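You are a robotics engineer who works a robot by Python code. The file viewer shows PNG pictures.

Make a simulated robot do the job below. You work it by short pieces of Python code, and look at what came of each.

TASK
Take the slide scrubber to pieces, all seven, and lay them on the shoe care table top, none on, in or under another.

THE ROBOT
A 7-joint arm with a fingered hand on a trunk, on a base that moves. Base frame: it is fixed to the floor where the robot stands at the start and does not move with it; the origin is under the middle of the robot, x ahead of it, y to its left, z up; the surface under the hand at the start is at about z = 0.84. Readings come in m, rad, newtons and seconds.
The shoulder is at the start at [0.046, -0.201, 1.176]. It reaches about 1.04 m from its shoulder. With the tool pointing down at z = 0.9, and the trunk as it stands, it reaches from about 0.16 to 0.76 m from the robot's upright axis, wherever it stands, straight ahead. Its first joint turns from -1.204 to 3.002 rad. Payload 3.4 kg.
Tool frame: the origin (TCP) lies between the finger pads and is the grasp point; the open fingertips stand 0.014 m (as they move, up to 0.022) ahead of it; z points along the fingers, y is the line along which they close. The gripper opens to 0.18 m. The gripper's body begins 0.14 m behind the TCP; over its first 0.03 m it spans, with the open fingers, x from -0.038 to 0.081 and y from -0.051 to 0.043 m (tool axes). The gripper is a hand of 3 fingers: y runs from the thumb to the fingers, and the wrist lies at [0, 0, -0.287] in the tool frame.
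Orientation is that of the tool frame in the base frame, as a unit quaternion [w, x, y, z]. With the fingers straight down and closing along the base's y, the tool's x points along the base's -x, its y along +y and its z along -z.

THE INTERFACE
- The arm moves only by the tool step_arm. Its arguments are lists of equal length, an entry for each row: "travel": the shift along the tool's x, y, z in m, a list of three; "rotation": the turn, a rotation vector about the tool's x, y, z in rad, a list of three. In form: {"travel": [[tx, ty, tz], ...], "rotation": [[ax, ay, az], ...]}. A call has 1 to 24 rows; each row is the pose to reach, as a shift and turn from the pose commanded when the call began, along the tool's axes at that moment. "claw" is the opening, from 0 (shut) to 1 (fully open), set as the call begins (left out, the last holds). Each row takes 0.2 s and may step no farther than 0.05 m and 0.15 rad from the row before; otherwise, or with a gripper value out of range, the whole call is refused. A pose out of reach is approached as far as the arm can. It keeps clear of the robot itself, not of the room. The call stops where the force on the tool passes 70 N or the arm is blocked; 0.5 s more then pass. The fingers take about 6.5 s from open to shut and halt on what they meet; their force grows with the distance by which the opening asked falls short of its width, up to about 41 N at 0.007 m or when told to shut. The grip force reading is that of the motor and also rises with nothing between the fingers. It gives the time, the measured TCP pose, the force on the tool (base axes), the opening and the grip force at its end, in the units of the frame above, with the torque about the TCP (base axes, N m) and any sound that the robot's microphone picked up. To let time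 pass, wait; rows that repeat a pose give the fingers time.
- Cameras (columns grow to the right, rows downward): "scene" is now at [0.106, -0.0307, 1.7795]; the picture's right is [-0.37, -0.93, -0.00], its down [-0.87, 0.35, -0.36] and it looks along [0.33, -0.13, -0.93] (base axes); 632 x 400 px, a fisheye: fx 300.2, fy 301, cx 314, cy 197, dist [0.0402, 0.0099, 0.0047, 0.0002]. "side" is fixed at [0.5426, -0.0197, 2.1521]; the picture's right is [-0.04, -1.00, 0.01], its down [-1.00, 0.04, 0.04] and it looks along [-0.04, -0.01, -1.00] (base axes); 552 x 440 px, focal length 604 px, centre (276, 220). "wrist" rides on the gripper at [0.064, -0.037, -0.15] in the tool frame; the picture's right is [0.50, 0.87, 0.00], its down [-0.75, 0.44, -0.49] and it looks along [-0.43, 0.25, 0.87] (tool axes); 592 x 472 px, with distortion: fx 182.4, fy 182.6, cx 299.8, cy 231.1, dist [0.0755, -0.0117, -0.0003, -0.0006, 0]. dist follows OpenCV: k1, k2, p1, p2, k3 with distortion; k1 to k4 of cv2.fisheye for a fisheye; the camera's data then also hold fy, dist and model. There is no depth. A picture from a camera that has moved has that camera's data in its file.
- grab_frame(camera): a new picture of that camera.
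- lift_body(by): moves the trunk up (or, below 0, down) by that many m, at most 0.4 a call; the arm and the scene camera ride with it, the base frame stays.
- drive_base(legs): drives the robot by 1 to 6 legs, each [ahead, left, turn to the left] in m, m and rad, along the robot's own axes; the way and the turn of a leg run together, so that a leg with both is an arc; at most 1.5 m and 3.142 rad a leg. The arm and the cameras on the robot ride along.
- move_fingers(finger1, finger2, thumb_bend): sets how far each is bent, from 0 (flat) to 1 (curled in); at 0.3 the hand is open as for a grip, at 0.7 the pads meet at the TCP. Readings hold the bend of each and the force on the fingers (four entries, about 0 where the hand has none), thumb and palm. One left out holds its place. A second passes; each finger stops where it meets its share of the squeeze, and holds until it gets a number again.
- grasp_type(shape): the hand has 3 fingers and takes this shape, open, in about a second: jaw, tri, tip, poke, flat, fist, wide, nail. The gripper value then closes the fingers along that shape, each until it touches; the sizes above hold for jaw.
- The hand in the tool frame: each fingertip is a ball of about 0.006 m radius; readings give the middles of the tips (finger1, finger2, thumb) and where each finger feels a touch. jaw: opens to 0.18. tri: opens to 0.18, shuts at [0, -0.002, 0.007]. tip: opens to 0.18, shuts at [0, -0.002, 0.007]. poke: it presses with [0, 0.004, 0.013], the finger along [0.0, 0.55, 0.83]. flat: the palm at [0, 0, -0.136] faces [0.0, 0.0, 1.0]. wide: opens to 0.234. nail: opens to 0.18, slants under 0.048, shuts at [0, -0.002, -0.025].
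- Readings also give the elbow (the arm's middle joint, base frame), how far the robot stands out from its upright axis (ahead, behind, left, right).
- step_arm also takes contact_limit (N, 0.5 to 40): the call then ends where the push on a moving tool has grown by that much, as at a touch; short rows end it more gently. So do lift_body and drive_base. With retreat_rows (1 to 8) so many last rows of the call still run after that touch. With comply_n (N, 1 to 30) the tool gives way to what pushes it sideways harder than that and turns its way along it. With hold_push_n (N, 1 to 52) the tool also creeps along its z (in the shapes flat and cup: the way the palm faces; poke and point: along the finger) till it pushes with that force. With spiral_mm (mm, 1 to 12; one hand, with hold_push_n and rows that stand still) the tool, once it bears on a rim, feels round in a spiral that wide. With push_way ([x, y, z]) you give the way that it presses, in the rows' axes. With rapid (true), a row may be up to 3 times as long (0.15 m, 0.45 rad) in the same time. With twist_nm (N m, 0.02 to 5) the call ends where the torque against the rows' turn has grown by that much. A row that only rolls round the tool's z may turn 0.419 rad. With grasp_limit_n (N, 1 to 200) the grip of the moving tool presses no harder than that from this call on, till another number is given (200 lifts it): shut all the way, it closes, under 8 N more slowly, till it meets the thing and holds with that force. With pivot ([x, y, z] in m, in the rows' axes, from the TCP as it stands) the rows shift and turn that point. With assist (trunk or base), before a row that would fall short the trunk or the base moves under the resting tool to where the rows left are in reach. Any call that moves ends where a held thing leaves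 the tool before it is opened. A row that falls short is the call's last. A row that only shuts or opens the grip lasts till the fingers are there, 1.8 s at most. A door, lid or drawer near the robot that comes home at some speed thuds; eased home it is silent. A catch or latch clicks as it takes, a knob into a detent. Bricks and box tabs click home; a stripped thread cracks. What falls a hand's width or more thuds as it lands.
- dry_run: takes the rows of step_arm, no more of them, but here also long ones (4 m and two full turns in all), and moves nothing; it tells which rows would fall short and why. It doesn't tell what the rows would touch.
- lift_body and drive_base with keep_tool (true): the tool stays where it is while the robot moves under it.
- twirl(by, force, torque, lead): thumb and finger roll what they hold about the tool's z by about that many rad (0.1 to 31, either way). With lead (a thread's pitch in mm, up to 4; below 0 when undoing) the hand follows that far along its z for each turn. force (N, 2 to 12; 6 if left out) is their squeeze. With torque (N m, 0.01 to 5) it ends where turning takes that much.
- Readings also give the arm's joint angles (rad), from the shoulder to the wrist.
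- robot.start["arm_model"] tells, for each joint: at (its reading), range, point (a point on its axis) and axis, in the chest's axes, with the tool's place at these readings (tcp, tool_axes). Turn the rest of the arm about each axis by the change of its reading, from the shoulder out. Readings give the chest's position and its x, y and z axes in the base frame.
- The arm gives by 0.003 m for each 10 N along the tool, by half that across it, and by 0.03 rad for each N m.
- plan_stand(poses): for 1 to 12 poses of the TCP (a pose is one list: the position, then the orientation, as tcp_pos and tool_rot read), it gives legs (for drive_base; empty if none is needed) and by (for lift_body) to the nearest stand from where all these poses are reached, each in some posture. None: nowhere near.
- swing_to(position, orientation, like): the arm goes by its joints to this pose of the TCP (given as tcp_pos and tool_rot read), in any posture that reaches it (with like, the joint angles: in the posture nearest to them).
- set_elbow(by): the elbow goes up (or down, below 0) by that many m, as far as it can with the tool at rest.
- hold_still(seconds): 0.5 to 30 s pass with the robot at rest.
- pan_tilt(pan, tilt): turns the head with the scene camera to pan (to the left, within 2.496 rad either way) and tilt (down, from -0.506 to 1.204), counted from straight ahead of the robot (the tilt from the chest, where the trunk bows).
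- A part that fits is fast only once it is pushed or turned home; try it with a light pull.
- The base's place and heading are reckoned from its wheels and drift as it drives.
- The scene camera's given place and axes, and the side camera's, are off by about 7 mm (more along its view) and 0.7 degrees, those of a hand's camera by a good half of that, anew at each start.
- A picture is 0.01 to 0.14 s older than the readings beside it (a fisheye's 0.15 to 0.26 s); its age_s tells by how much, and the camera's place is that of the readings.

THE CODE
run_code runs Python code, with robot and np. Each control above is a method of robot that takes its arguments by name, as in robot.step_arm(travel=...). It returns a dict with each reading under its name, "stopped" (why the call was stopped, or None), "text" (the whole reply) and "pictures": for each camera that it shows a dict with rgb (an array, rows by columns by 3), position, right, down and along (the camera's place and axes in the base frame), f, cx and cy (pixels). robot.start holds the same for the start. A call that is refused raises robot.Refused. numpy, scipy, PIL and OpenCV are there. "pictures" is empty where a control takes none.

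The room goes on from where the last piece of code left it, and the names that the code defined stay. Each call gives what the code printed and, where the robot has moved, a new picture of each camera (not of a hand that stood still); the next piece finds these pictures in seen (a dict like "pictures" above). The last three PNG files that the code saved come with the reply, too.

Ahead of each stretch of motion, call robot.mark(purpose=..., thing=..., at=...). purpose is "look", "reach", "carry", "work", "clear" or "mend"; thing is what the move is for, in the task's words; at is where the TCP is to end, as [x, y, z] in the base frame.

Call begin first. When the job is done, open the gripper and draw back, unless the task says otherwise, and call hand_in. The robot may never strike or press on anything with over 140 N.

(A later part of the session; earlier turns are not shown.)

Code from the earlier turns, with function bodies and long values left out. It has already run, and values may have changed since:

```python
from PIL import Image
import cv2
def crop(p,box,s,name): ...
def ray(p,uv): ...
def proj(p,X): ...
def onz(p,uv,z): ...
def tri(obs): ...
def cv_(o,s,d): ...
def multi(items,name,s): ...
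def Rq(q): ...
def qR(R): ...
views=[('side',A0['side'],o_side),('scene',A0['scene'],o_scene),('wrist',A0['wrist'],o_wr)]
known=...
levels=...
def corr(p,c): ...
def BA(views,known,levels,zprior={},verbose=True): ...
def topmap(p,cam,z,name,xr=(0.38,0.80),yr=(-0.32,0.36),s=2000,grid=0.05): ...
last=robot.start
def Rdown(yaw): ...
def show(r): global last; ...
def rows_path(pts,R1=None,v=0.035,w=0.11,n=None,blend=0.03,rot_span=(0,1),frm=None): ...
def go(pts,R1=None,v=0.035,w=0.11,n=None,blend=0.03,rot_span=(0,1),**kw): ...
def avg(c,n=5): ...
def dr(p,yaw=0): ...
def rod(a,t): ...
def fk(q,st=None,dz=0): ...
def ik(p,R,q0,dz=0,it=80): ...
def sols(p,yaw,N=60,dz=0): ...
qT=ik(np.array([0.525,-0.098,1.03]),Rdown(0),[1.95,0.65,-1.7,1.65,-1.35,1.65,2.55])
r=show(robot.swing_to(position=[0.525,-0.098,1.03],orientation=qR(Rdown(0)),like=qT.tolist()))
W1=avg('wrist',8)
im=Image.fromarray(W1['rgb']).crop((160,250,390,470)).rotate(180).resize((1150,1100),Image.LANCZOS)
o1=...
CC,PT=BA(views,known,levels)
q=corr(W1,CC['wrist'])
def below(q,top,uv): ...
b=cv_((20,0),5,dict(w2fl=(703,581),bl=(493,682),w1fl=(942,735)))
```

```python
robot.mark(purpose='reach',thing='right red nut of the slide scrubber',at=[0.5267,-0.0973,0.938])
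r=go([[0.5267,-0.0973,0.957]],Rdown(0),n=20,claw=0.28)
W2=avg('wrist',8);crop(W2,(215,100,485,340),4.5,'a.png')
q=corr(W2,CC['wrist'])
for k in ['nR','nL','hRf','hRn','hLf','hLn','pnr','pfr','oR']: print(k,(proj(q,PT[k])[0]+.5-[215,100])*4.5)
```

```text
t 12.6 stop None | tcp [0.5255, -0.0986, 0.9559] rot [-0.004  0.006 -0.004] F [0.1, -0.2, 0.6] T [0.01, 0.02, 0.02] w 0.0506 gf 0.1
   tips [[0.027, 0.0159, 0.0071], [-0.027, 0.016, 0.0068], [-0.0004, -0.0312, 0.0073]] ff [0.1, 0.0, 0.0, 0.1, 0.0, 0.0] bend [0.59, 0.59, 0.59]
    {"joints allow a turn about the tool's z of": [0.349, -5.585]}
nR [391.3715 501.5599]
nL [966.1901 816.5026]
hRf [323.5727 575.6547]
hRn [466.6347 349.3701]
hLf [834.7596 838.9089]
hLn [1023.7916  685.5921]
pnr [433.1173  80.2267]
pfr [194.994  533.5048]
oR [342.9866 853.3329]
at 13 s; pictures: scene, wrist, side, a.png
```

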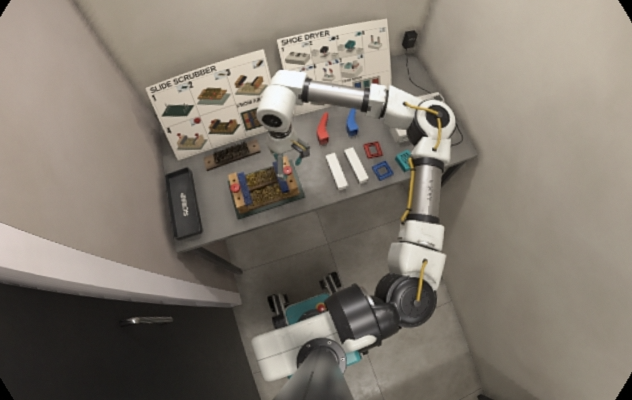

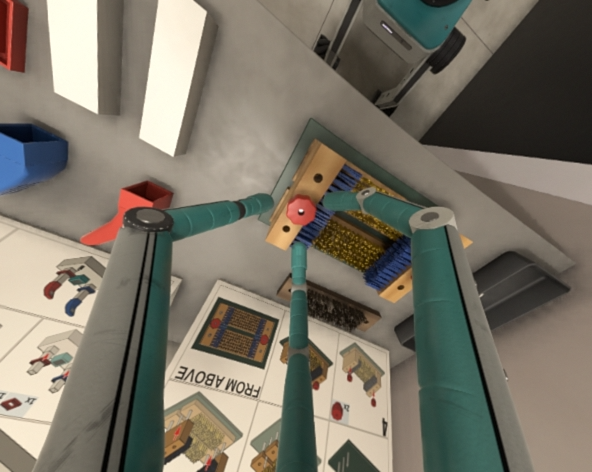

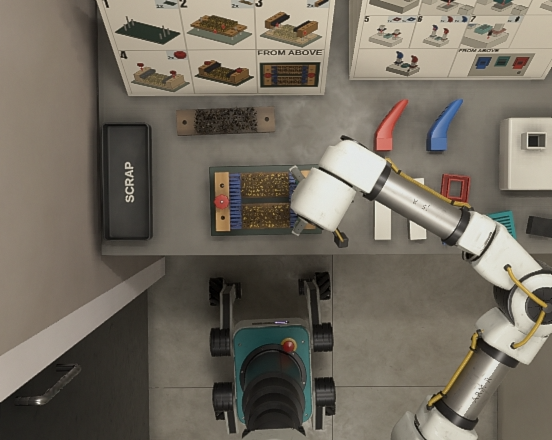

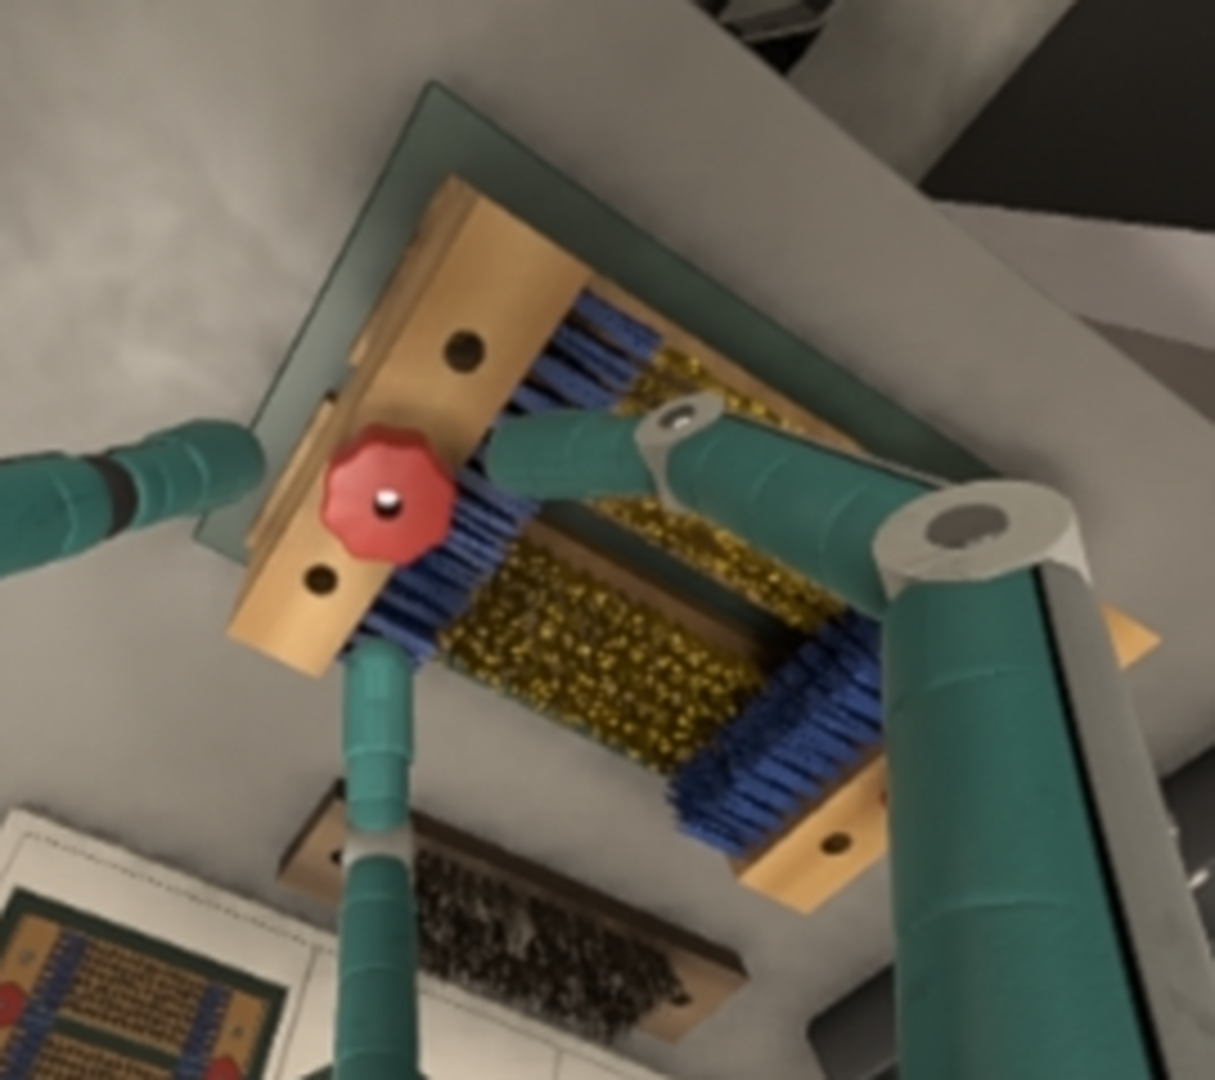

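```python
o2=cv_((215,100),4.5,dict(nR=(387,504),hRf=(320,579),hRn=(464,351),hLf=(836,843),pnr=(432,80),pfr=(194,536),Rnr=(475,192),Rnl=(595,271),Rfr=(227,633),Rfl=(318,679),Lnl=(1163,639),Lfl=(806,914),Lfr=(738,877)))
views.append(('wrist',W2,o2))
def tipsW(r): return np.array(r['tcp_pos'])+Rq(r['tool_rot']).apply(r['fingertips'])
tw=tipsW(last);print((proj(corr(W2,CC['wrist']),tw)+.5-[215,100])*4.5)
b=cv_((215,100),4.5,dict(a=(516,457),b=(378,668),c=(236,460)))
known+= [('wrist',W2,tw[i],b[k],1.0) for i,k in enumerate('abc')]
CC,PT=BA(views,known,levels,verbose=False);print(CC)
for k in ['nR','nL','hRf','hRn','hLf','hLn','pnr','pfr','oR']: print(k,PT[k])
print((proj(corr(W2,CC['wrist']),tw)+.5-[215,100])*4.5, onz(corr(W2,CC['wrist']),o2['nR'],PT['nR'][2]))
```

```text
[[531.7219 451.7192]
 [390.5842 656.8226]
 [246.8396 452.806 ]]
{'side': array([-0.0012,  0.0016, -0.0018, -0.0065,  0.0008, -0.0036]), 'scene': array([ 0.0009,  0.0024, -0.011 , -0.0034, -0.0035, -0.0154]), 'wrist': array([ 0.0018, -0.0031,  0.008 , -0.001 , -0.0041,  0.0004])}
nR [ 0.5246 -0.0964  0.9333]
nL [0.5274 0.0793 0.9334]
hRf [ 0.5578 -0.0972  0.9146]
hRn [ 0.4918 -0.0959  0.9146]
hLf [0.5605 0.0786 0.9147]
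hLn [0.4945 0.0797 0.9146]
pnr [ 0.4499 -0.1264  0.8484]
pfr [ 0.5983 -0.1295  0.8484]
oR [ 0.6995 -0.0182  0.8537]
[[518.6199 459.5232]
 [379.4568 662.245 ]
 [234.9144 459.9921]] [ 0.5248 -0.0967  0.9333]
at 13 s; pictures: none, as the robot has not moved
```

```python
r=go([[0.525,-0.0967,0.9345]],Rdown(0),n=5,claw=0.22,contact_limit=6)
if r['stopped'] is None:
    Wa=avg('wrist')
    robot.mark(purpose='work',thing='right red nut of the slide scrubber',at=[0.525,-0.0967,0.945])
    r=show(robot.twirl(by=-6.28,force=8,lead=-1.25));print(r['text'])
    Wb=avg('wrist');multi([(Wa,(250,170,350,270)),(Wb,(250,170,350,270))],'a.png',7)
```

```text
t 14.2 stop None | tcp [0.5266, -0.0958, 0.9365] rot [ 0.    -0.008  0.004] F [-0.6, -0.4, -0.9] T [0.02, 0.02, 0.0] w 0.0381 gf 0.0
   tips [[0.0223, 0.0133, 0.0077], [-0.0217, 0.0127, 0.0073], [0.0003, -0.0267, 0.0062]] ff [0.1, 0.0, 0.0, 0.0, 0.0, 0.0] bend [0.61, 0.61, 0.61]
    {"joints allow a turn about the tool's z of": [0.349, -5.585]}
t 36.5 stop None | tcp [0.5246, -0.096, 0.9359] rot [-0.013 -0.009  3.136] F [-1.2, -0.6, 0.5] T [0.01, 0.0, 0.02] w 0.0337 gf 0.1
   tips [[0.02, 0.0117, 0.0065], [-0.0216, 0.0109, 0.0082], [0.0002, -0.0228, 0.0076]] ff [0.1, 0.1, 0.1, 0.1, 0.1, 0.1] bend [0.63, 0.62, 0.62]
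    {'mean force': [-0.36, 0.23, 0.23], 'fingers rolled': -6.283, 'strokes': 3}
time_s: 36.5
tcp_pos: [0.5246, -0.096, 0.9359]
tool_rot: [-0.003, 1.0, -0.003, 0.004]
force: [-1.2, -0.6, 0.5]
mean force: [-0.36, 0.23, 0.23]
wrist_torque: [0.01, 0.0, 0.02]
width: 0.0337
gripper_force: 0.1
shape: tip
bend: [0.63, 0.62, 0.62]
finger forces: [0.1, 0.1, 0.1, 0.1, 0.1, 0.1]
fingertips: [[0.02, 0.0117, 0.0065], [-0.0216, 0.0109, 0.0082], [0.0002, -0.0228, 0.0076]]
joint angles: [1.646, 0.663, -1.421, 1.7, -1.571, 1.705, -0.531]
elbow: [0.3688, -0.4103, 1.1776]
trunk travel left (down, up): [-0.284, 0.259]
robot x, y, heading: [-0.0026, 0.0019, 0.002]
stands out: [0.631, 0.256, 0.239, 0.493]
chest position: [0.0296, -0.0043, 1.1771]
chest axes: [[0.9959, 0.0003, -0.0908], [0.0, 1.0, 0.0037], [0.0908, -0.0037, 0.9959]]
head pan, tilt: [-0.379, 1.201]
fingers rolled: -6.283
strokes: 3
at 37 s; pictures: scene, wrist, side, a.png
```

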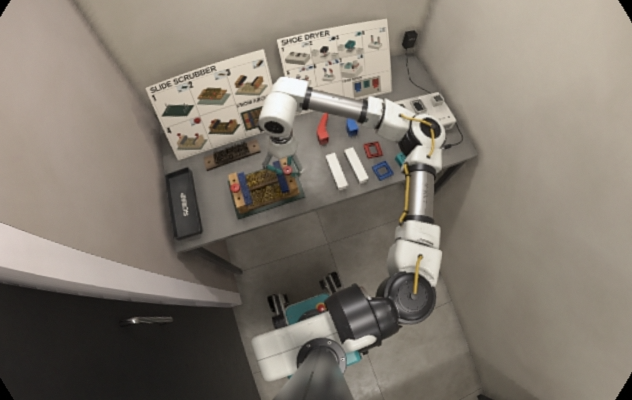

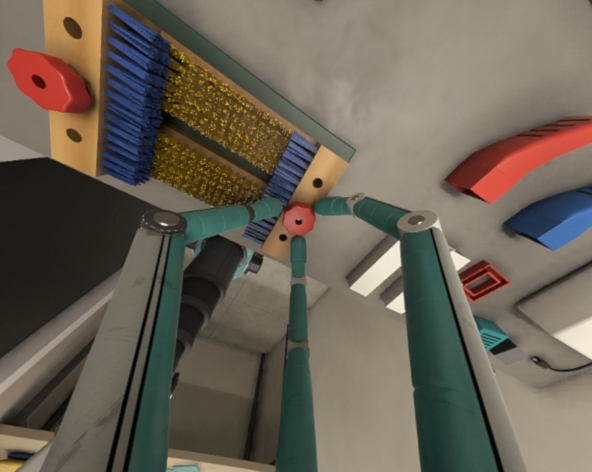

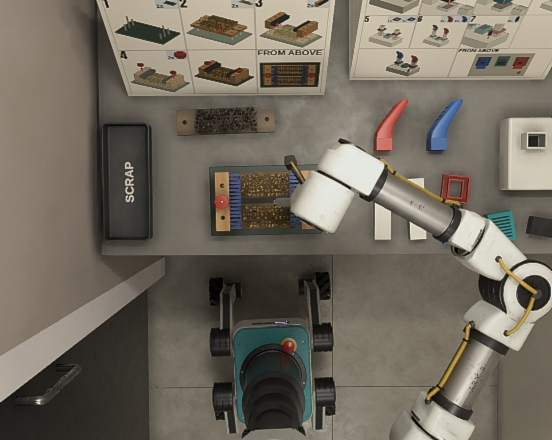

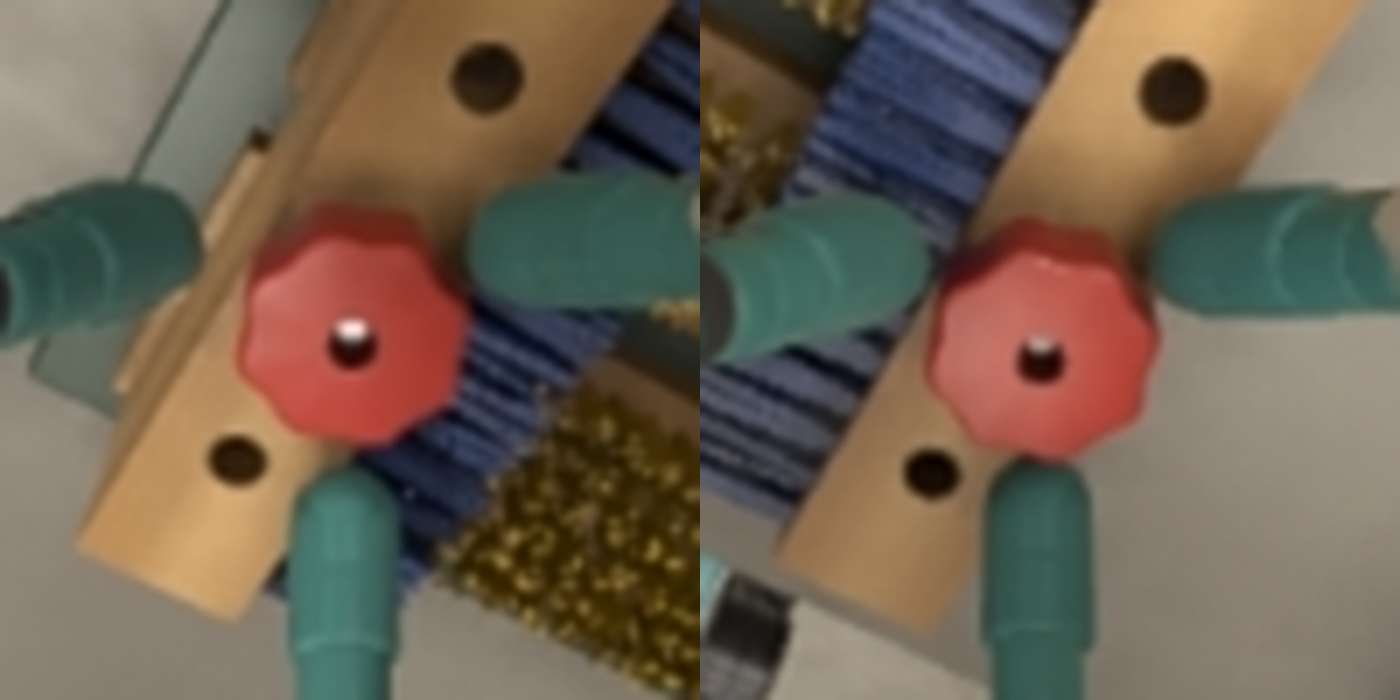

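```python
crop(Wb,(0,0,370,290),3.5,'a.png')
oa=cv_((250,170),7,dict(nR=(353,344),hRf=(238,461),hRn=(487,78),Rfr=(76,547),Rfl=(232,622)))
ob=cv_((250,170),7,dict(nR1=(341,361),hRf=(474,92),hRn=(231,474),Rnl=(76,556),Rnr=(230,635)))
views+= [('wrist',Wa,oa),('wrist',Wb,ob)]
CC,PT=BA(views,known,levels,verbose=False);print(CC)
for k in ['nR','nL','hRf','hRn','hLf','hLn','pnr','pfr','oR']: print(k,PT[k])
print(below(corr(Wb,CC['wrist']),PT['nR'],ob['nR1']))
for k in ['nL','hLf','hLn','pfr','hRf','hRn']: print(k,(proj(corr(Wb,CC['wrist']),PT[k])[0]+.5)*3.5)
```

```text
{'side': array([-0.0011,  0.0016, -0.0017, -0.0055,  0.0001, -0.0037]), 'scene': array([ 0.0011,  0.0027, -0.0102, -0.0034, -0.0043, -0.0165]), 'wrist': array([ 0.0022, -0.0031,  0.0106, -0.0008, -0.0055, -0.0008])}
nR [ 0.5258 -0.0959  0.9303]
nL [0.5285 0.0803 0.9304]
hRf [ 0.5592 -0.0965  0.9116]
hRn [ 0.4929 -0.0953  0.9117]
hLf [0.5617 0.0798 0.9117]
hLn [0.4956 0.0807 0.9116]
pnr [ 0.451  -0.1259  0.8453]
pfr [ 0.5998 -0.1289  0.8453]
oR [ 0.7011 -0.0173  0.8506]
(np.float64(0.9314), np.float64(0.009914819165791388))
nL [145.3875 288.5506]
hLf [260.1884 100.7471]
hLn [266.0664 474.8593]
pfr [1248.1198  528.0439]
hRf [1112.562   641.1221]
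hRn [991.2873 831.5264]
at 37 s; pictures: a.png
```

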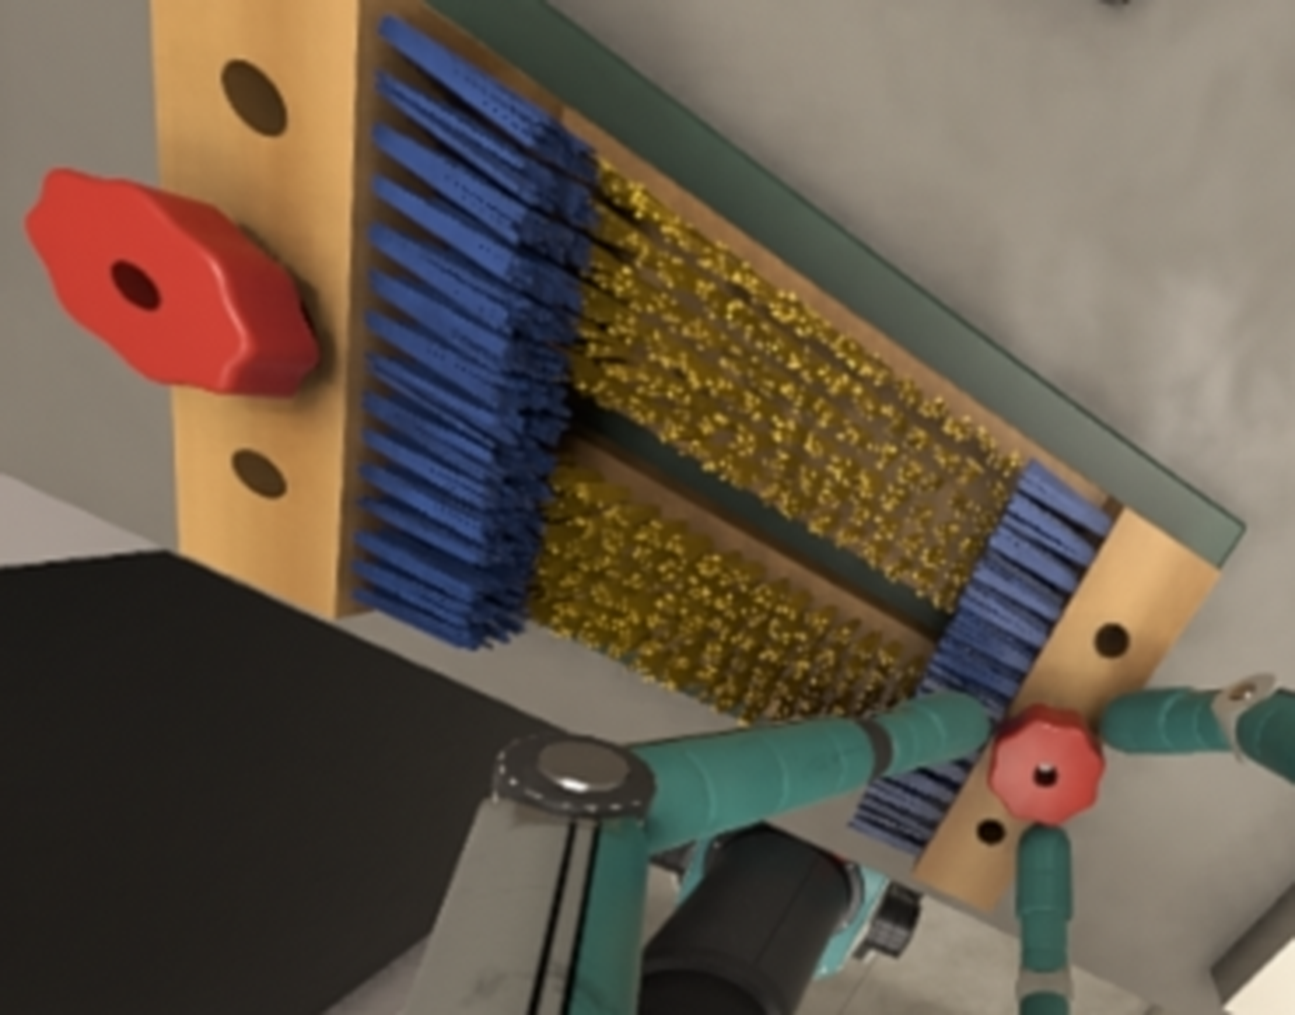

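```python
ob.update(cv_((0,0),3.5,dict(nL=(136,286),hLf=(254,98),hLn=(259,473),pfr=(1246,525),Rfl=(1127,507),Rfr=(1221,569),Lnr=(336,621))))
CC,PT=BA(views,known,levels,verbose=False);print(CC)
for k in ['nR','nL','hRf','hRn','hLf','hLn','pnr','pfr','oR','w1fl','bl']: print(k,PT[k])
q=corr(Wb,CC['wrist'])
print(below(q,PT['nR'],ob['nR1']))
top=onz(q,(243/3.5-.5,352/3.5-.5),PT['nL'][2]);print(top,below(q,top,(318/3.5-.5,354/3.5-.5)))
for k in ['nL','hLf','hLn','pfr','hRf','hRn']: print(k,(proj(q,PT[k])[0]+.5)*3.5)
b=cv_((20,0),5,dict(w2fl=(703,581),bl=(493,682),w1fl=(942,735)))
for k in b: print(k,below(corr(W1,CC['wrist']),PT[k],b[k]))
```

```text
{'side': array([-0.0005,  0.0016, -0.0007, -0.0054, -0.0005, -0.0037]), 'scene': array([ 0.0014,  0.0023, -0.0094, -0.0038, -0.005 , -0.0159]), 'wrist': array([ 0.0022, -0.003 ,  0.011 , -0.0009, -0.0047,  0.    ])}
nR [ 0.5257 -0.0958  0.9307]
nL [0.5285 0.0803 0.9308]
hRf [ 0.5591 -0.0965  0.9117]
hRn [ 0.493  -0.0952  0.9118]
hLf [0.5616 0.0798 0.9119]
hLn [0.4956 0.0809 0.9118]
pnr [ 0.4511 -0.1255  0.8449]
pfr [ 0.6    -0.1284  0.8448]
oR [ 0.701  -0.0171  0.8506]
w1fl [ 0.5651 -0.2426  0.8628]
bl [ 0.6203 -0.3603  0.8781]
(np.float64(0.9314), np.float64(0.21996887758832623))
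[0.5268 0.0661 0.9308] (np.float64(0.9178999999999999), np.float64(2.09653227969188))
nL [136.2942 285.8521]
hLf [254.3243  97.7241]
hLn [259.4293 472.8266]
pfr [1246.6548  525.7242]
hRf [1111.9713  640.8399]
hRn [990.635  831.3547]
w2fl (np.float64(0.8371), np.float64(0.9030655966473734))
bl (np.float64(0.8381), np.float64(0.27253398396020384))
w1fl (np.float64(0.8392999999999999), np.float64(0.6206116825077955))
at 37 s; pictures: none, as the robot has not moved
```

```python
robot.mark(purpose='work',thing='right red nut of the slide scrubber',at=[0.5255,-0.096,0.945])
r=show(robot.step_arm(travel=[[0.0005,0,0.003]],rotation=[[0,0,0]]))
r=show(robot.twirl(by=-31,force=7,lead=-1.0));print(r['text'])
Wc=avg('wrist');multi([(Wb,(250,170,350,270)),(Wc,(250,170,350,270))],'a.png',7)
```

```text
t 37.1 stop None | tcp [0.5259, -0.0954, 0.9324] rot [-0.013 -0.009  3.136] F [-0.1, 0.9, 0.6] T [0.01, -0.04, 0.0] w 0.0339 gf 0.1
   tips [[0.02, 0.0117, 0.0065], [-0.0216, 0.0109, 0.0082], [0.0002, -0.0228, 0.0076]] ff [0.0, 0.0, 0.1, 0.0, 0.0, 0.0] bend [0.63, 0.62, 0.62]
    {"joints allow a turn about the tool's z of": [3.491, -2.443]}
t 105.5 stop None | tcp [0.5269, -0.0965, 0.9359] rot [ 0.015 -0.004 -1.052] F [-1.0, 1.0, -0.9] T [0.03, 0.03, -0.01] w 0.0345 gf 0.0
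   tips [[0.021, 0.012, 0.0082], [-0.0208, 0.0116, 0.0061], [0.0001, -0.0241, 0.0071]] ff [0.1, 0.0, 0.1, 0.0, 0.0, 0.1] bend [0.62, 0.62, 0.62]
    {'mean force': [-0.59, -0.22, 0.21], 'fingers rolled': -17.802, 'strokes': 7}
time_s: 105.5
tcp_pos: [0.5269, -0.0965, 0.9359]
tool_rot: [0.002, 0.502, 0.865, 0.007]
force: [-1.0, 1.0, -0.9]
mean force: [-0.59, -0.22, 0.21]
wrist_torque: [0.03, 0.03, -0.01]
width: 0.0345
gripper_force: 0.0
shape: tip
bend: [0.62, 0.62, 0.62]
finger forces: [0.1, 0.0, 0.1, 0.0, 0.0, 0.1]
fingertips: [[0.021, 0.012, 0.0082], [-0.0208, 0.0116, 0.0061], [0.0001, -0.0241, 0.0071]]
joint angles: [1.559, 0.653, -1.3, 1.702, -1.634, 1.777, -2.632]
elbow: [0.369, -0.4115, 1.1537]
trunk travel left (down, up): [-0.283, 0.26]
robot x, y, heading: [-0.0026, 0.0019, 0.002]
stands out: [0.632, 0.256, 0.239, 0.494]
chest position: [0.0311, -0.0043, 1.1774]
chest axes: [[0.9958, 0.0003, -0.0916], [0.0, 1.0, 0.0038], [0.0916, -0.0037, 0.9958]]
head pan, tilt: [-0.379, 1.201]
fingers rolled: -17.802
strokes: 7
at 106 s; pictures: scene, wrist, side, a.png
```

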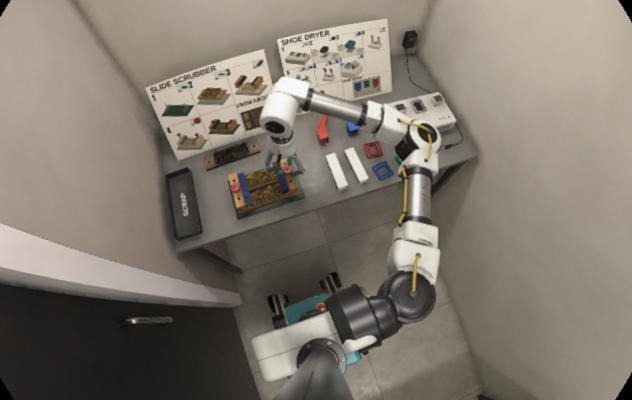

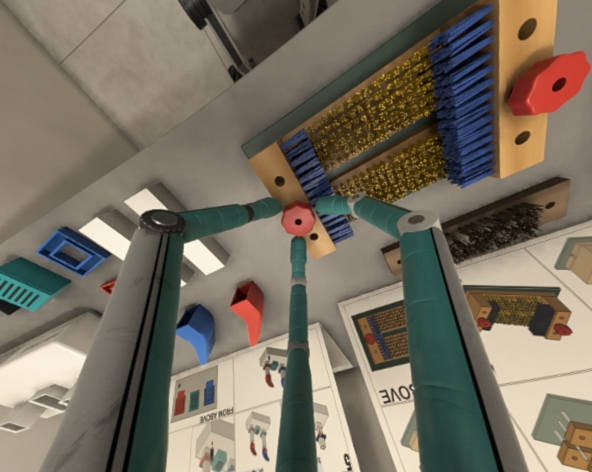

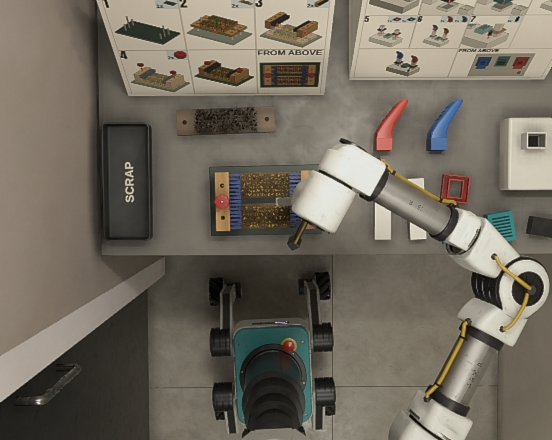

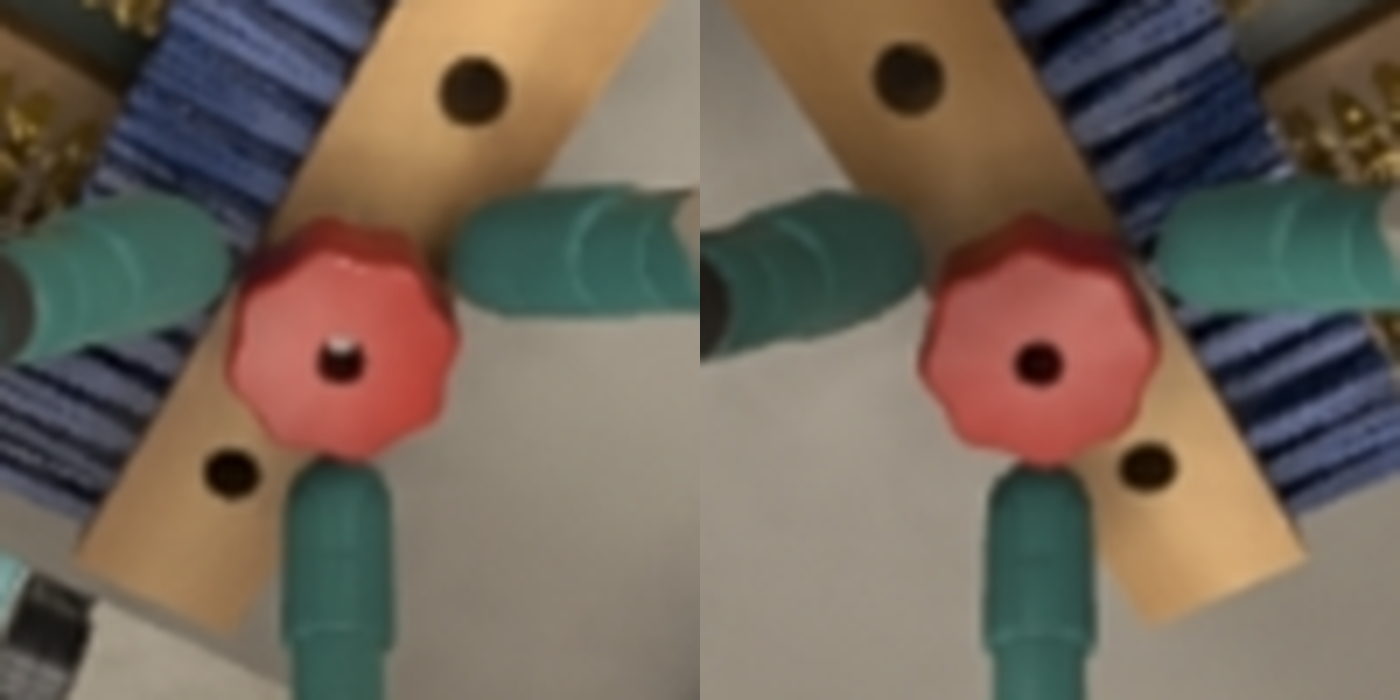

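```python
def blob(p,uv,rad=5):
    g=p['rgb'][...,0].astype(float);u,v=uv
    for _ in range(3):
        yy,xx=np.mgrid[int(round(v))-rad:int(round(v))+rad+1,int(round(u))-rad:int(round(u))+rad+1]
        a=g[yy,xx];w=np.clip((np.percentile(a,85)+a.min())/2-a,0,None);u,v=(w*xx).sum()/w.sum(),(w*yy).sum()/w.sum()
    return (u,v)
def nutz(W,s,guess):
    q=corr(W,CC['wrist']);H=[]
    for k in ('h%sf'%s,'h%sn'%s): H.append(onz(q,blob(W,proj(q,PT[k])[0],7),PT[k][2]))
    c=(H[0]+H[1])/2
    uv=blob(W,proj(q,[c[0],c[1],guess])[0],6)
    print('axis',c,'spacing',np.linalg.norm(H[0]-H[1]),'yaw',np.arctan2(*(H[0]-H[1])[1::-1]),'nut top',below(q,c,uv),uv)
for W in (Wa,Wb,Wc): nutz(W,'R',0.932)
```

```text
axis [ 0.5259 -0.0962  0.9118] spacing 0.06617950086580195 yaw -0.020501199091195133 nut top (np.float64(0.9326), np.float64(0.17307483038894106)) (np.float64(299.9126735333632), np.float64(219.7653381101657))
axis [ 0.526  -0.096   0.9118] spacing 0.06619589901037658 yaw -0.01766195457873289 nut top (np.float64(0.9327), np.float64(0.010273743757330173)) (np.float64(298.34590429845906), np.float64(221.6139497161395))
axis [ 0.5262 -0.0956  0.9118] spacing 0.0665066280083246 yaw -0.018583130551841413 nut top (np.float64(0.9346), np.float64(0.12151984387196853)) (np.float64(297.8187221396731), np.float64(221.52005943536403))
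at 106 s; pictures: none, as the robot has not moved
```

```python
r=show(robot.twirl(by=-31,force=7,lead=-1.0))
Wd=avg('wrist');multi([(Wc,(250,170,350,270)),(Wd,(250,170,350,270))],'a.png',7);nutz(Wd,'R',r['tcp_pos'][2])
```

```text
t 131.7 stop it has come off its thread and is still held | tcp [0.5263, -0.096, 0.9411] rot [ 0.015  0.002 -1.054] F [-0.1, -0.9, -1.3] T [-0.01, 0.01, 0.02] w 0.0263 gf 4.7
   tips [[0.0154, 0.0098, 0.0067], [-0.0163, 0.0084, 0.0077], [-0.0005, -0.0183, 0.007]] ff [3.9, 4.5, 0.0, 0.0, 4.5, 0.0] bend [0.65, 0.65, 0.64]
    {'touch': [[0.0115, 0.0067, 0.0066], [-0.0122, 0.0077, 0.0072], [0.0011, -0.0138, 0.008]], 'fingers rolled': -6.283, 'strokes': 3}
axis [ 0.5257 -0.0974  0.9118] spacing 0.06631229829022209 yaw -0.024827760107256427 nut top (np.float64(0.9395), np.float64(0.9374212671446547)) (np.float64(298.6004742145821), np.float64(222.34380557202135))
at 132 s; pictures: scene, wrist, side, a.png
```

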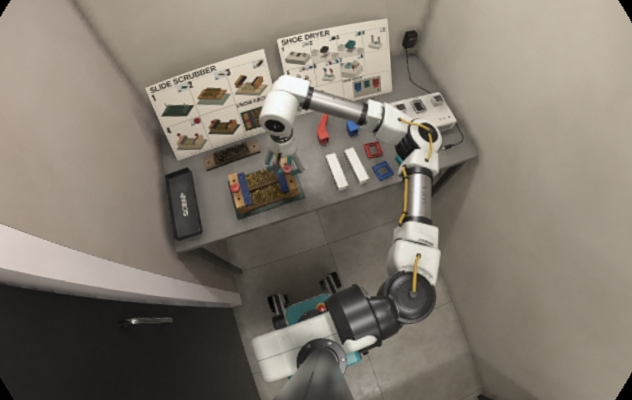

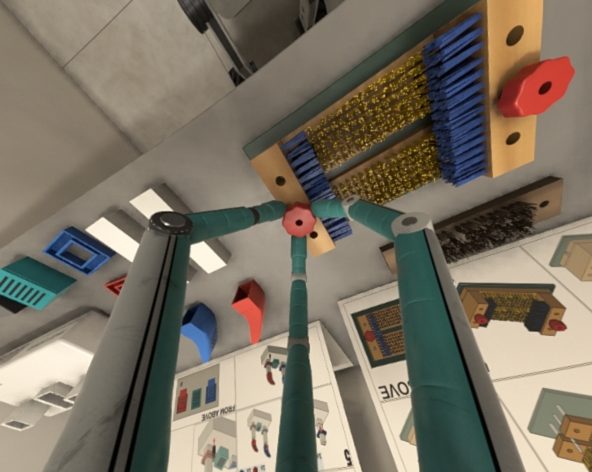

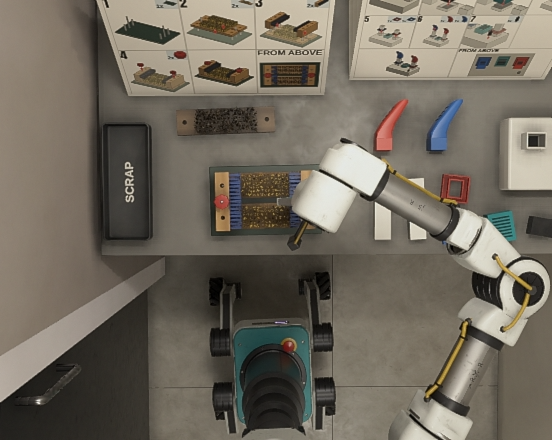

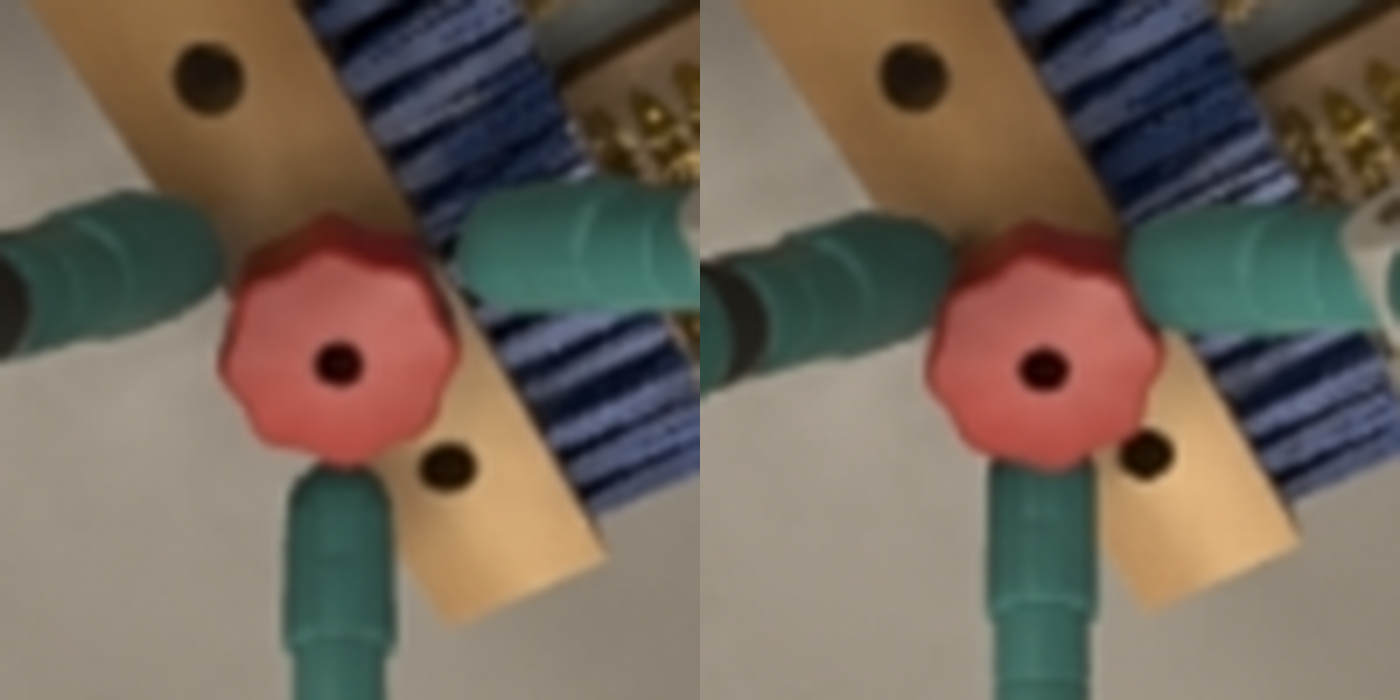

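```python
def toolcam(W):
    q=dict(W);s=robot.start;R=Rq(s['tool_rot']).inv();w=s['pictures']['wrist']
    q['position']=R.apply(w['position']-np.array(s['tcp_pos']))
    for k in('right','down','along'):q[k]=R.apply(w[k])
    return corr(q,CC['wrist'])
def planeview(q,O,U,V,ur,vr,s=4000):
    us=np.arange(*ur,1/s);vs=np.arange(*vr,1/s);Vg,Ug=np.meshgrid(vs,us,indexing='ij')
    X=np.array(O)+Ug.reshape(-1,1)*np.array(U)+Vg.reshape(-1,1)*np.array(V)
    uv=proj(q,X).reshape(*Ug.shape,2).astype(np.float32);im=cv2.remap(q['rgb'],uv[...,0],uv[...,1],cv2.INTER_CUBIC);ov=im.copy()
    for u in np.arange(np.ceil(ur[0]*100),ur[1]*100):
        c=int(round((u/100-ur[0])*s));cv2.line(ov,(c,0),(c,9999),(0,255,255),1)
        for I in(im,ov):cv2.putText(I,'%d'%u,(c+2,12),0,.4,(255,255,0),1)
    for v in np.arange(np.ceil(vr[0]*100),vr[1]*100):
        c=int(round((v/100-vr[0])*s));cv2.line(ov,(0,c),(9999,c),(0,255,255),1)
        for I in(im,ov):cv2.putText(I,'%d'%v,(2,c-2),0,.4,(255,255,0),1)
    return cv2.addWeighted(im,.75,ov,.25,0)
Image.fromarray(np.hstack([planeview(toolcam(W),[0,0,0],[0,-1,0],[0,0,1],(0,0.12),(-0.1,0.025)) for W in (Wd,W2,W1)])).save('a.png')
# layout
def rect(c,yaw,a,b):
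    R=np.array([[np.cos(yaw),-np.sin(yaw)],[np.sin(yaw),np.cos(yaw)]]);return np.array(c)+np.array([[a,b],[-a,b],[-a,-b],[a,-b]])/2@R.T
def sep(A,B):
    best=-9
    for Pn in (A,B):
        E=np.roll(Pn,-1,0)-Pn;N=np.c_[E[:,1],-E[:,0]];N/=np.linalg.norm(N,axis=1)[:,None];a=A@N.T;b=B@N.T
        best=max(best,np.maximum(a.min(0)-b.max(0),b.min(0)-a.max(0)).max())
    return best
OB=dict(plate=np.array([PT[k][:2] for k in('pfl','pnl','pnr','pfr')]),old=rect([0.702,0.07],0,0.056,0.212),bar=rect([0.5,-0.257],-0.035,0.132,0.035),
 horn=np.array([[0.624,-0.243],[0.665,-0.246],[0.705,-0.278],[0.732,-0.315],[0.62,-0.285]]),sheet1=np.array([[0.749,-0.145],[0.763,0.275],[0.95,0.275],[0.95,-0.15]]),
 sheet2=np.array([[0.778,-0.199],[0.95,-0.2],[0.95,-0.6],[0.765,-0.6]]),edge=np.array([[0.399,-0.3],[0.423,0.34],[0.2,0.34],[0.2,-0.3]]))
from scipy.optimize import differential_evolution
def cost(x):
    Ps=[rect(x[0:2],x[2],0.21,0.054),rect(x[3:5],x[5],0.121,0.052),rect(x[6:8],x[8],0.121,0.052)]
    d=np.array([sep(a,b) for a in Ps for b in OB.values()]+[sep(Ps[i],Ps[j]) for i in range(3) for j in range(i)])
    return np.log(np.exp(-d/0.002).sum())*0.002
from scipy.optimize import minimize
for x0 in ([0.53,-0.183,0,0.675,-0.085,0,0.71,-0.185,0],[0.53,-0.183,0,0.675,-0.08,0,0.71,-0.185,1.57],[0.53,-0.183,0,0.675,-0.085,0,0.71,-0.185,-0.8],[0.53,-0.183,0,0.64,-0.09,1.57,0.71,-0.16,1.57]):
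    s_=minimize(cost,x0,method='BFGS');print(s_.x.round(3),-s_.fun)
```

```text
[ 0.523 -0.183 -0.037  0.676 -0.084 -0.033  0.703 -0.195 -0.037] 0.01132372610629062
[ 0.53  -0.188 -0.037  0.676 -0.081 -0.014  0.705 -0.193  2.067] 0.012710636897905955
[ 0.53  -0.188 -0.037  0.676 -0.081 -0.014  0.705 -0.193 -1.075] 0.0127106368521189
[ 0.53  -0.895 -0.075  0.45   0.622  1.578  0.673 -0.141  1.498] 0.04278831410987351
at 132 s; pictures: a.png
```

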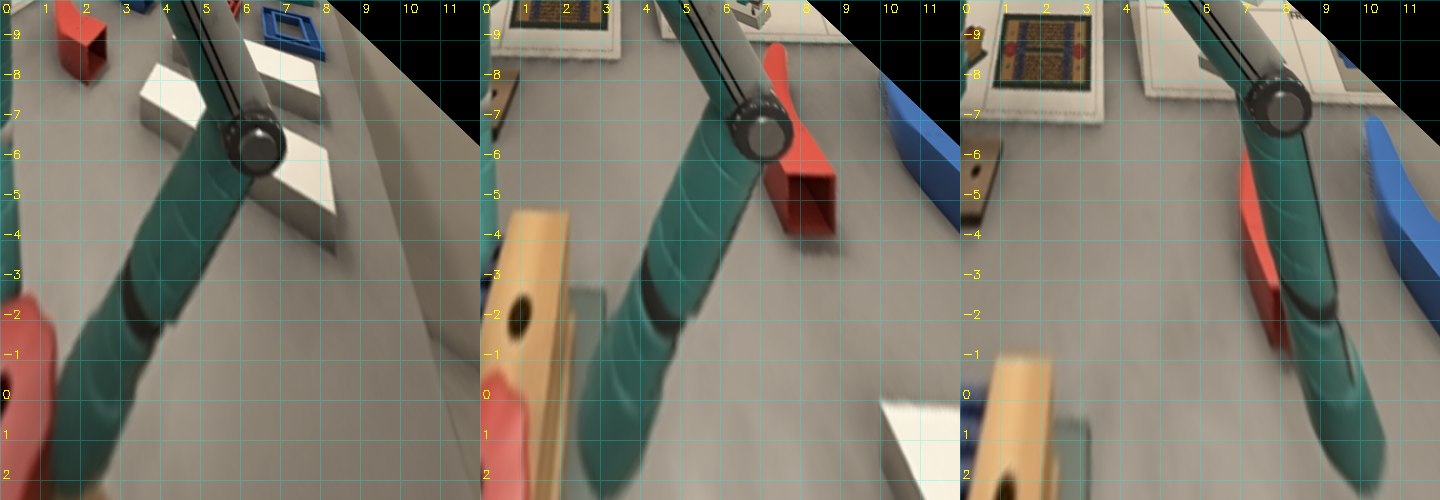

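```python
robot.mark(purpose='carry',thing='right red nut of the slide scrubber',at=[0.639,0.015,0.859])
p=np.array(last['tcp_pos'])
r=go([[p[0],p[1],0.965]],n=4)
print(r['width'])
if r['stopped'] is None and r['width']>0.02:
    r=go([[p[0],p[1],0.985],[0.639,0.015,0.975],[0.639,0.015,0.90]],Rdown(np.radians(150)),n=24)
if r['stopped'] is None:
    r=go([[0.639,0.015,0.868]],Rdown(np.radians(150)),n=4)
We=avg('wrist');crop(We,(200,120,400,320),5,'a.png')
```

```text
t 133.2 stop None | tcp [0.5264, -0.0972, 0.9647] rot [ 0.015  0.002 -1.054] F [-1.3, -0.2, 1.2] T [-0.01, -0.01, 0.0] w 0.0263 gf 29.1
   tips [[0.0157, 0.0097, 0.0076], [-0.0149, 0.0076, 0.0067], [-0.0005, -0.0159, 0.0047]] ff [27.5, 24.8, 0.0, 0.1, 26.3, 0.0] bend [0.65, 0.66, 0.64]
    {'touch': [[0.0133, 0.0082, 0.0072], [-0.0124, 0.0073, 0.0069], [0.0013, -0.0138, 0.0049]], "joints allow a turn about the tool's z of": [5.585, -0.349]}
0.0263
t 138.5 stop None | tcp [0.6357, 0.0168, 0.9001] rot [-0.003  0.003  2.618] F [-0.5, 0.3, 0.1] T [-0.03, -0.01, 0.03] w 0.0263 gf 28.5
   tips [[0.0162, 0.0099, 0.007], [-0.0134, 0.0089, 0.0064], [-0.0005, -0.0159, 0.0047]] ff [30.1, 27.1, 0.1, 0.1, 25.0, 0.1] bend [0.65, 0.66, 0.64]
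    {'touch': [[0.0124, 0.0084, 0.0056], [-0.0108, 0.0085, 0.0059], [0.0009, -0.0127, 0.0053]], "joints allow a turn about the tool's z of": [3.142, -2.793]}
t 139.9 stop None | tcp [0.641, 0.0128, 0.8678] rot [-0.003  0.003  2.616] F [0.5, -0.1, -0.3] T [0.01, -0.02, 0.03] w 0.0263 gf 28.6
   tips [[0.0144, 0.01, 0.0062], [-0.0134, 0.0089, 0.0064], [-0.0005, -0.0159, 0.0047]] ff [30.8, 26.9, 0.0, 0.0, 24.9, 0.0] bend [0.65, 0.66, 0.64]
    {'touch': [[0.013, 0.0086, 0.0064], [-0.0114, 0.0076, 0.0066], [0.001, -0.014, 0.0068]], "joints allow a turn about the tool's z of": [3.142, -2.793]}
at 140 s; pictures: scene, wrist, side, a.png
```

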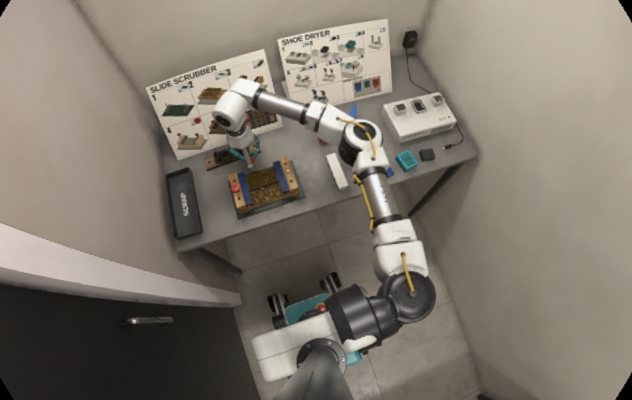

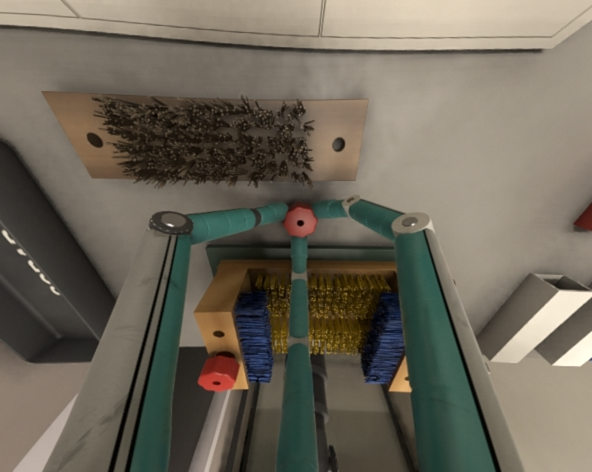

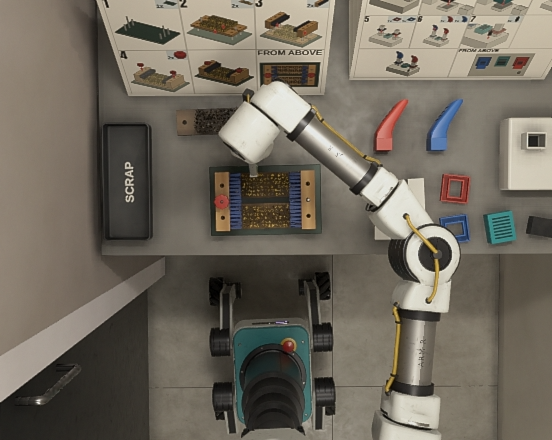

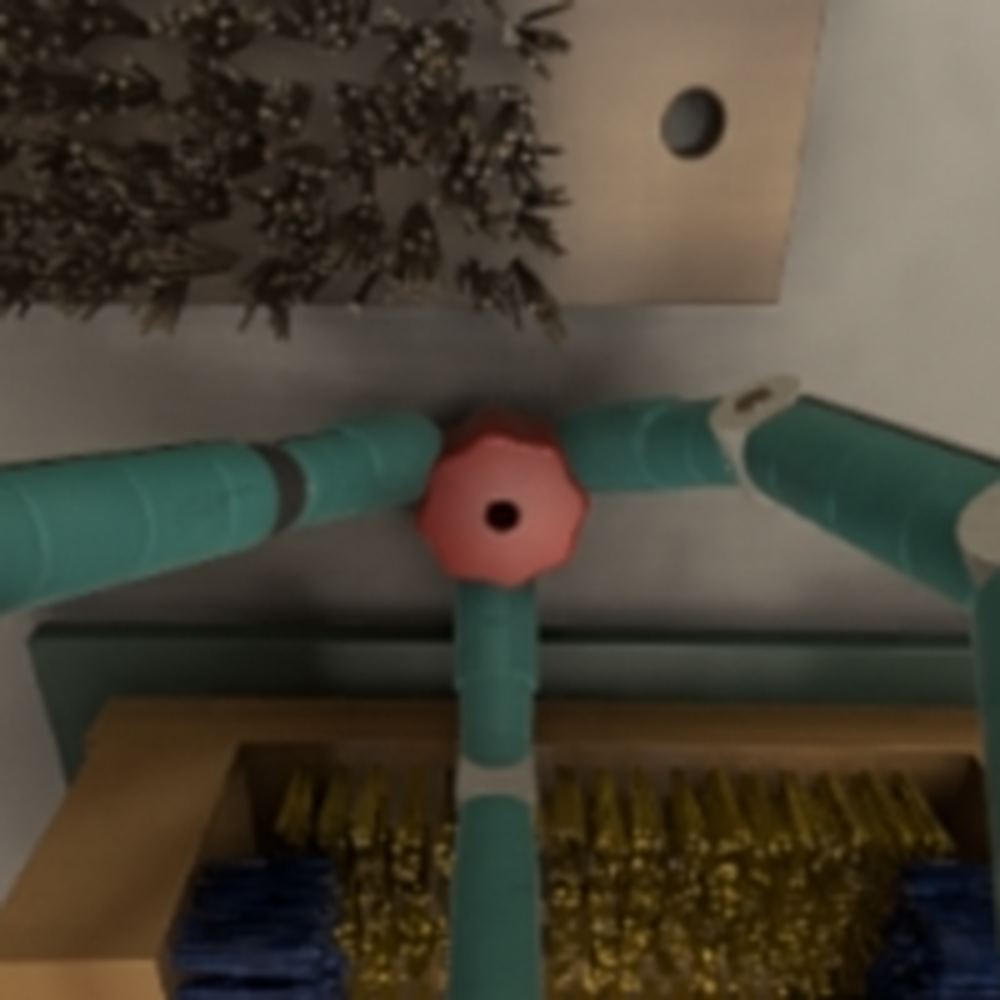

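```python
q=corr(We,CC['wrist'])
Image.fromarray(np.vstack([planeview(q,[0.5878,0,0],[0.017,1,0],[0,0,-1],(-0.14,0.13),(-0.94,-0.83),s=5000),planeview(q,[0.584,0,0],[0.017,1,0],[0,0,-1],(-0.14,0.13),(-0.94,-0.83),s=5000)])).save('a.png')
def rel(d,n,**kw):
    t=Rq(last['tool_rot']).inv().apply(d)
    return show(robot.step_arm(travel=[(t*(i+1)/n).tolist() for i in range(n)],rotation=[[0,0,0]]*n,**kw))
r=rel([0,0,-0.016],8,contact_limit=2.5)
if r['stopped']:
    robot.mark(purpose='clear',thing='right red nut of the slide scrubber',at=[0.64,0.014,0.95])
    r=rel([0,0,0],1,claw=0.22)
```

```text
t 142.1 stop stopped in row 8: the force on the tool changed by as much as was asked; the commanded pose now lies on the row's line, as far along as the tool got | tcp [0.6426, 0.0127, 0.857] rot [-0.003  0.005  2.616] F [0.1, 0.1, 1.8] T [0.02, 0.01, -0.01] w 0.0266 gf 33.2
   tips [[0.0151, 0.0093, 0.0061], [-0.0141, 0.0078, 0.0056], [-0.0001, -0.0162, 0.006]] ff [35.5, 29.9, 0.0, 0.0, 27.9, 0.0] bend [0.65, 0.66, 0.64]
    {'touch': [[0.0131, 0.0072, 0.0058], [-0.0114, 0.0065, 0.0062], [0.0011, -0.014, 0.0061]], "joints allow a turn about the tool's z of": [3.316, -2.793], 'stopped in row 8': "the force on the tool changed by as much as was asked; the commanded pose now lies on the row's line, as far along as the tool got"}
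t 143.2 stop None | tcp [0.643, 0.0132, 0.8566] rot [-0.003  0.003  2.616] F [0.7, 0.1, 0.6] T [0.02, 0.0, 0.01] w 0.0409 gf 0.2
   tips [[0.0227, 0.0127, 0.0069], [-0.0219, 0.0126, 0.0065], [0.0002, -0.0262, 0.0068]] ff [0.0, 0.4, 0.0, 0.0, 0.0, 0.0] bend [0.61, 0.62, 0.61]
    {'mean force': [-0.24, -0.33, 1.17], 'touch': [None, [-0.0516, 0.0299, -0.0261], None], "joints allow a turn about the tool's z of": [3.316, -2.793]}
at 143 s; pictures: scene, wrist, side, a.png
```

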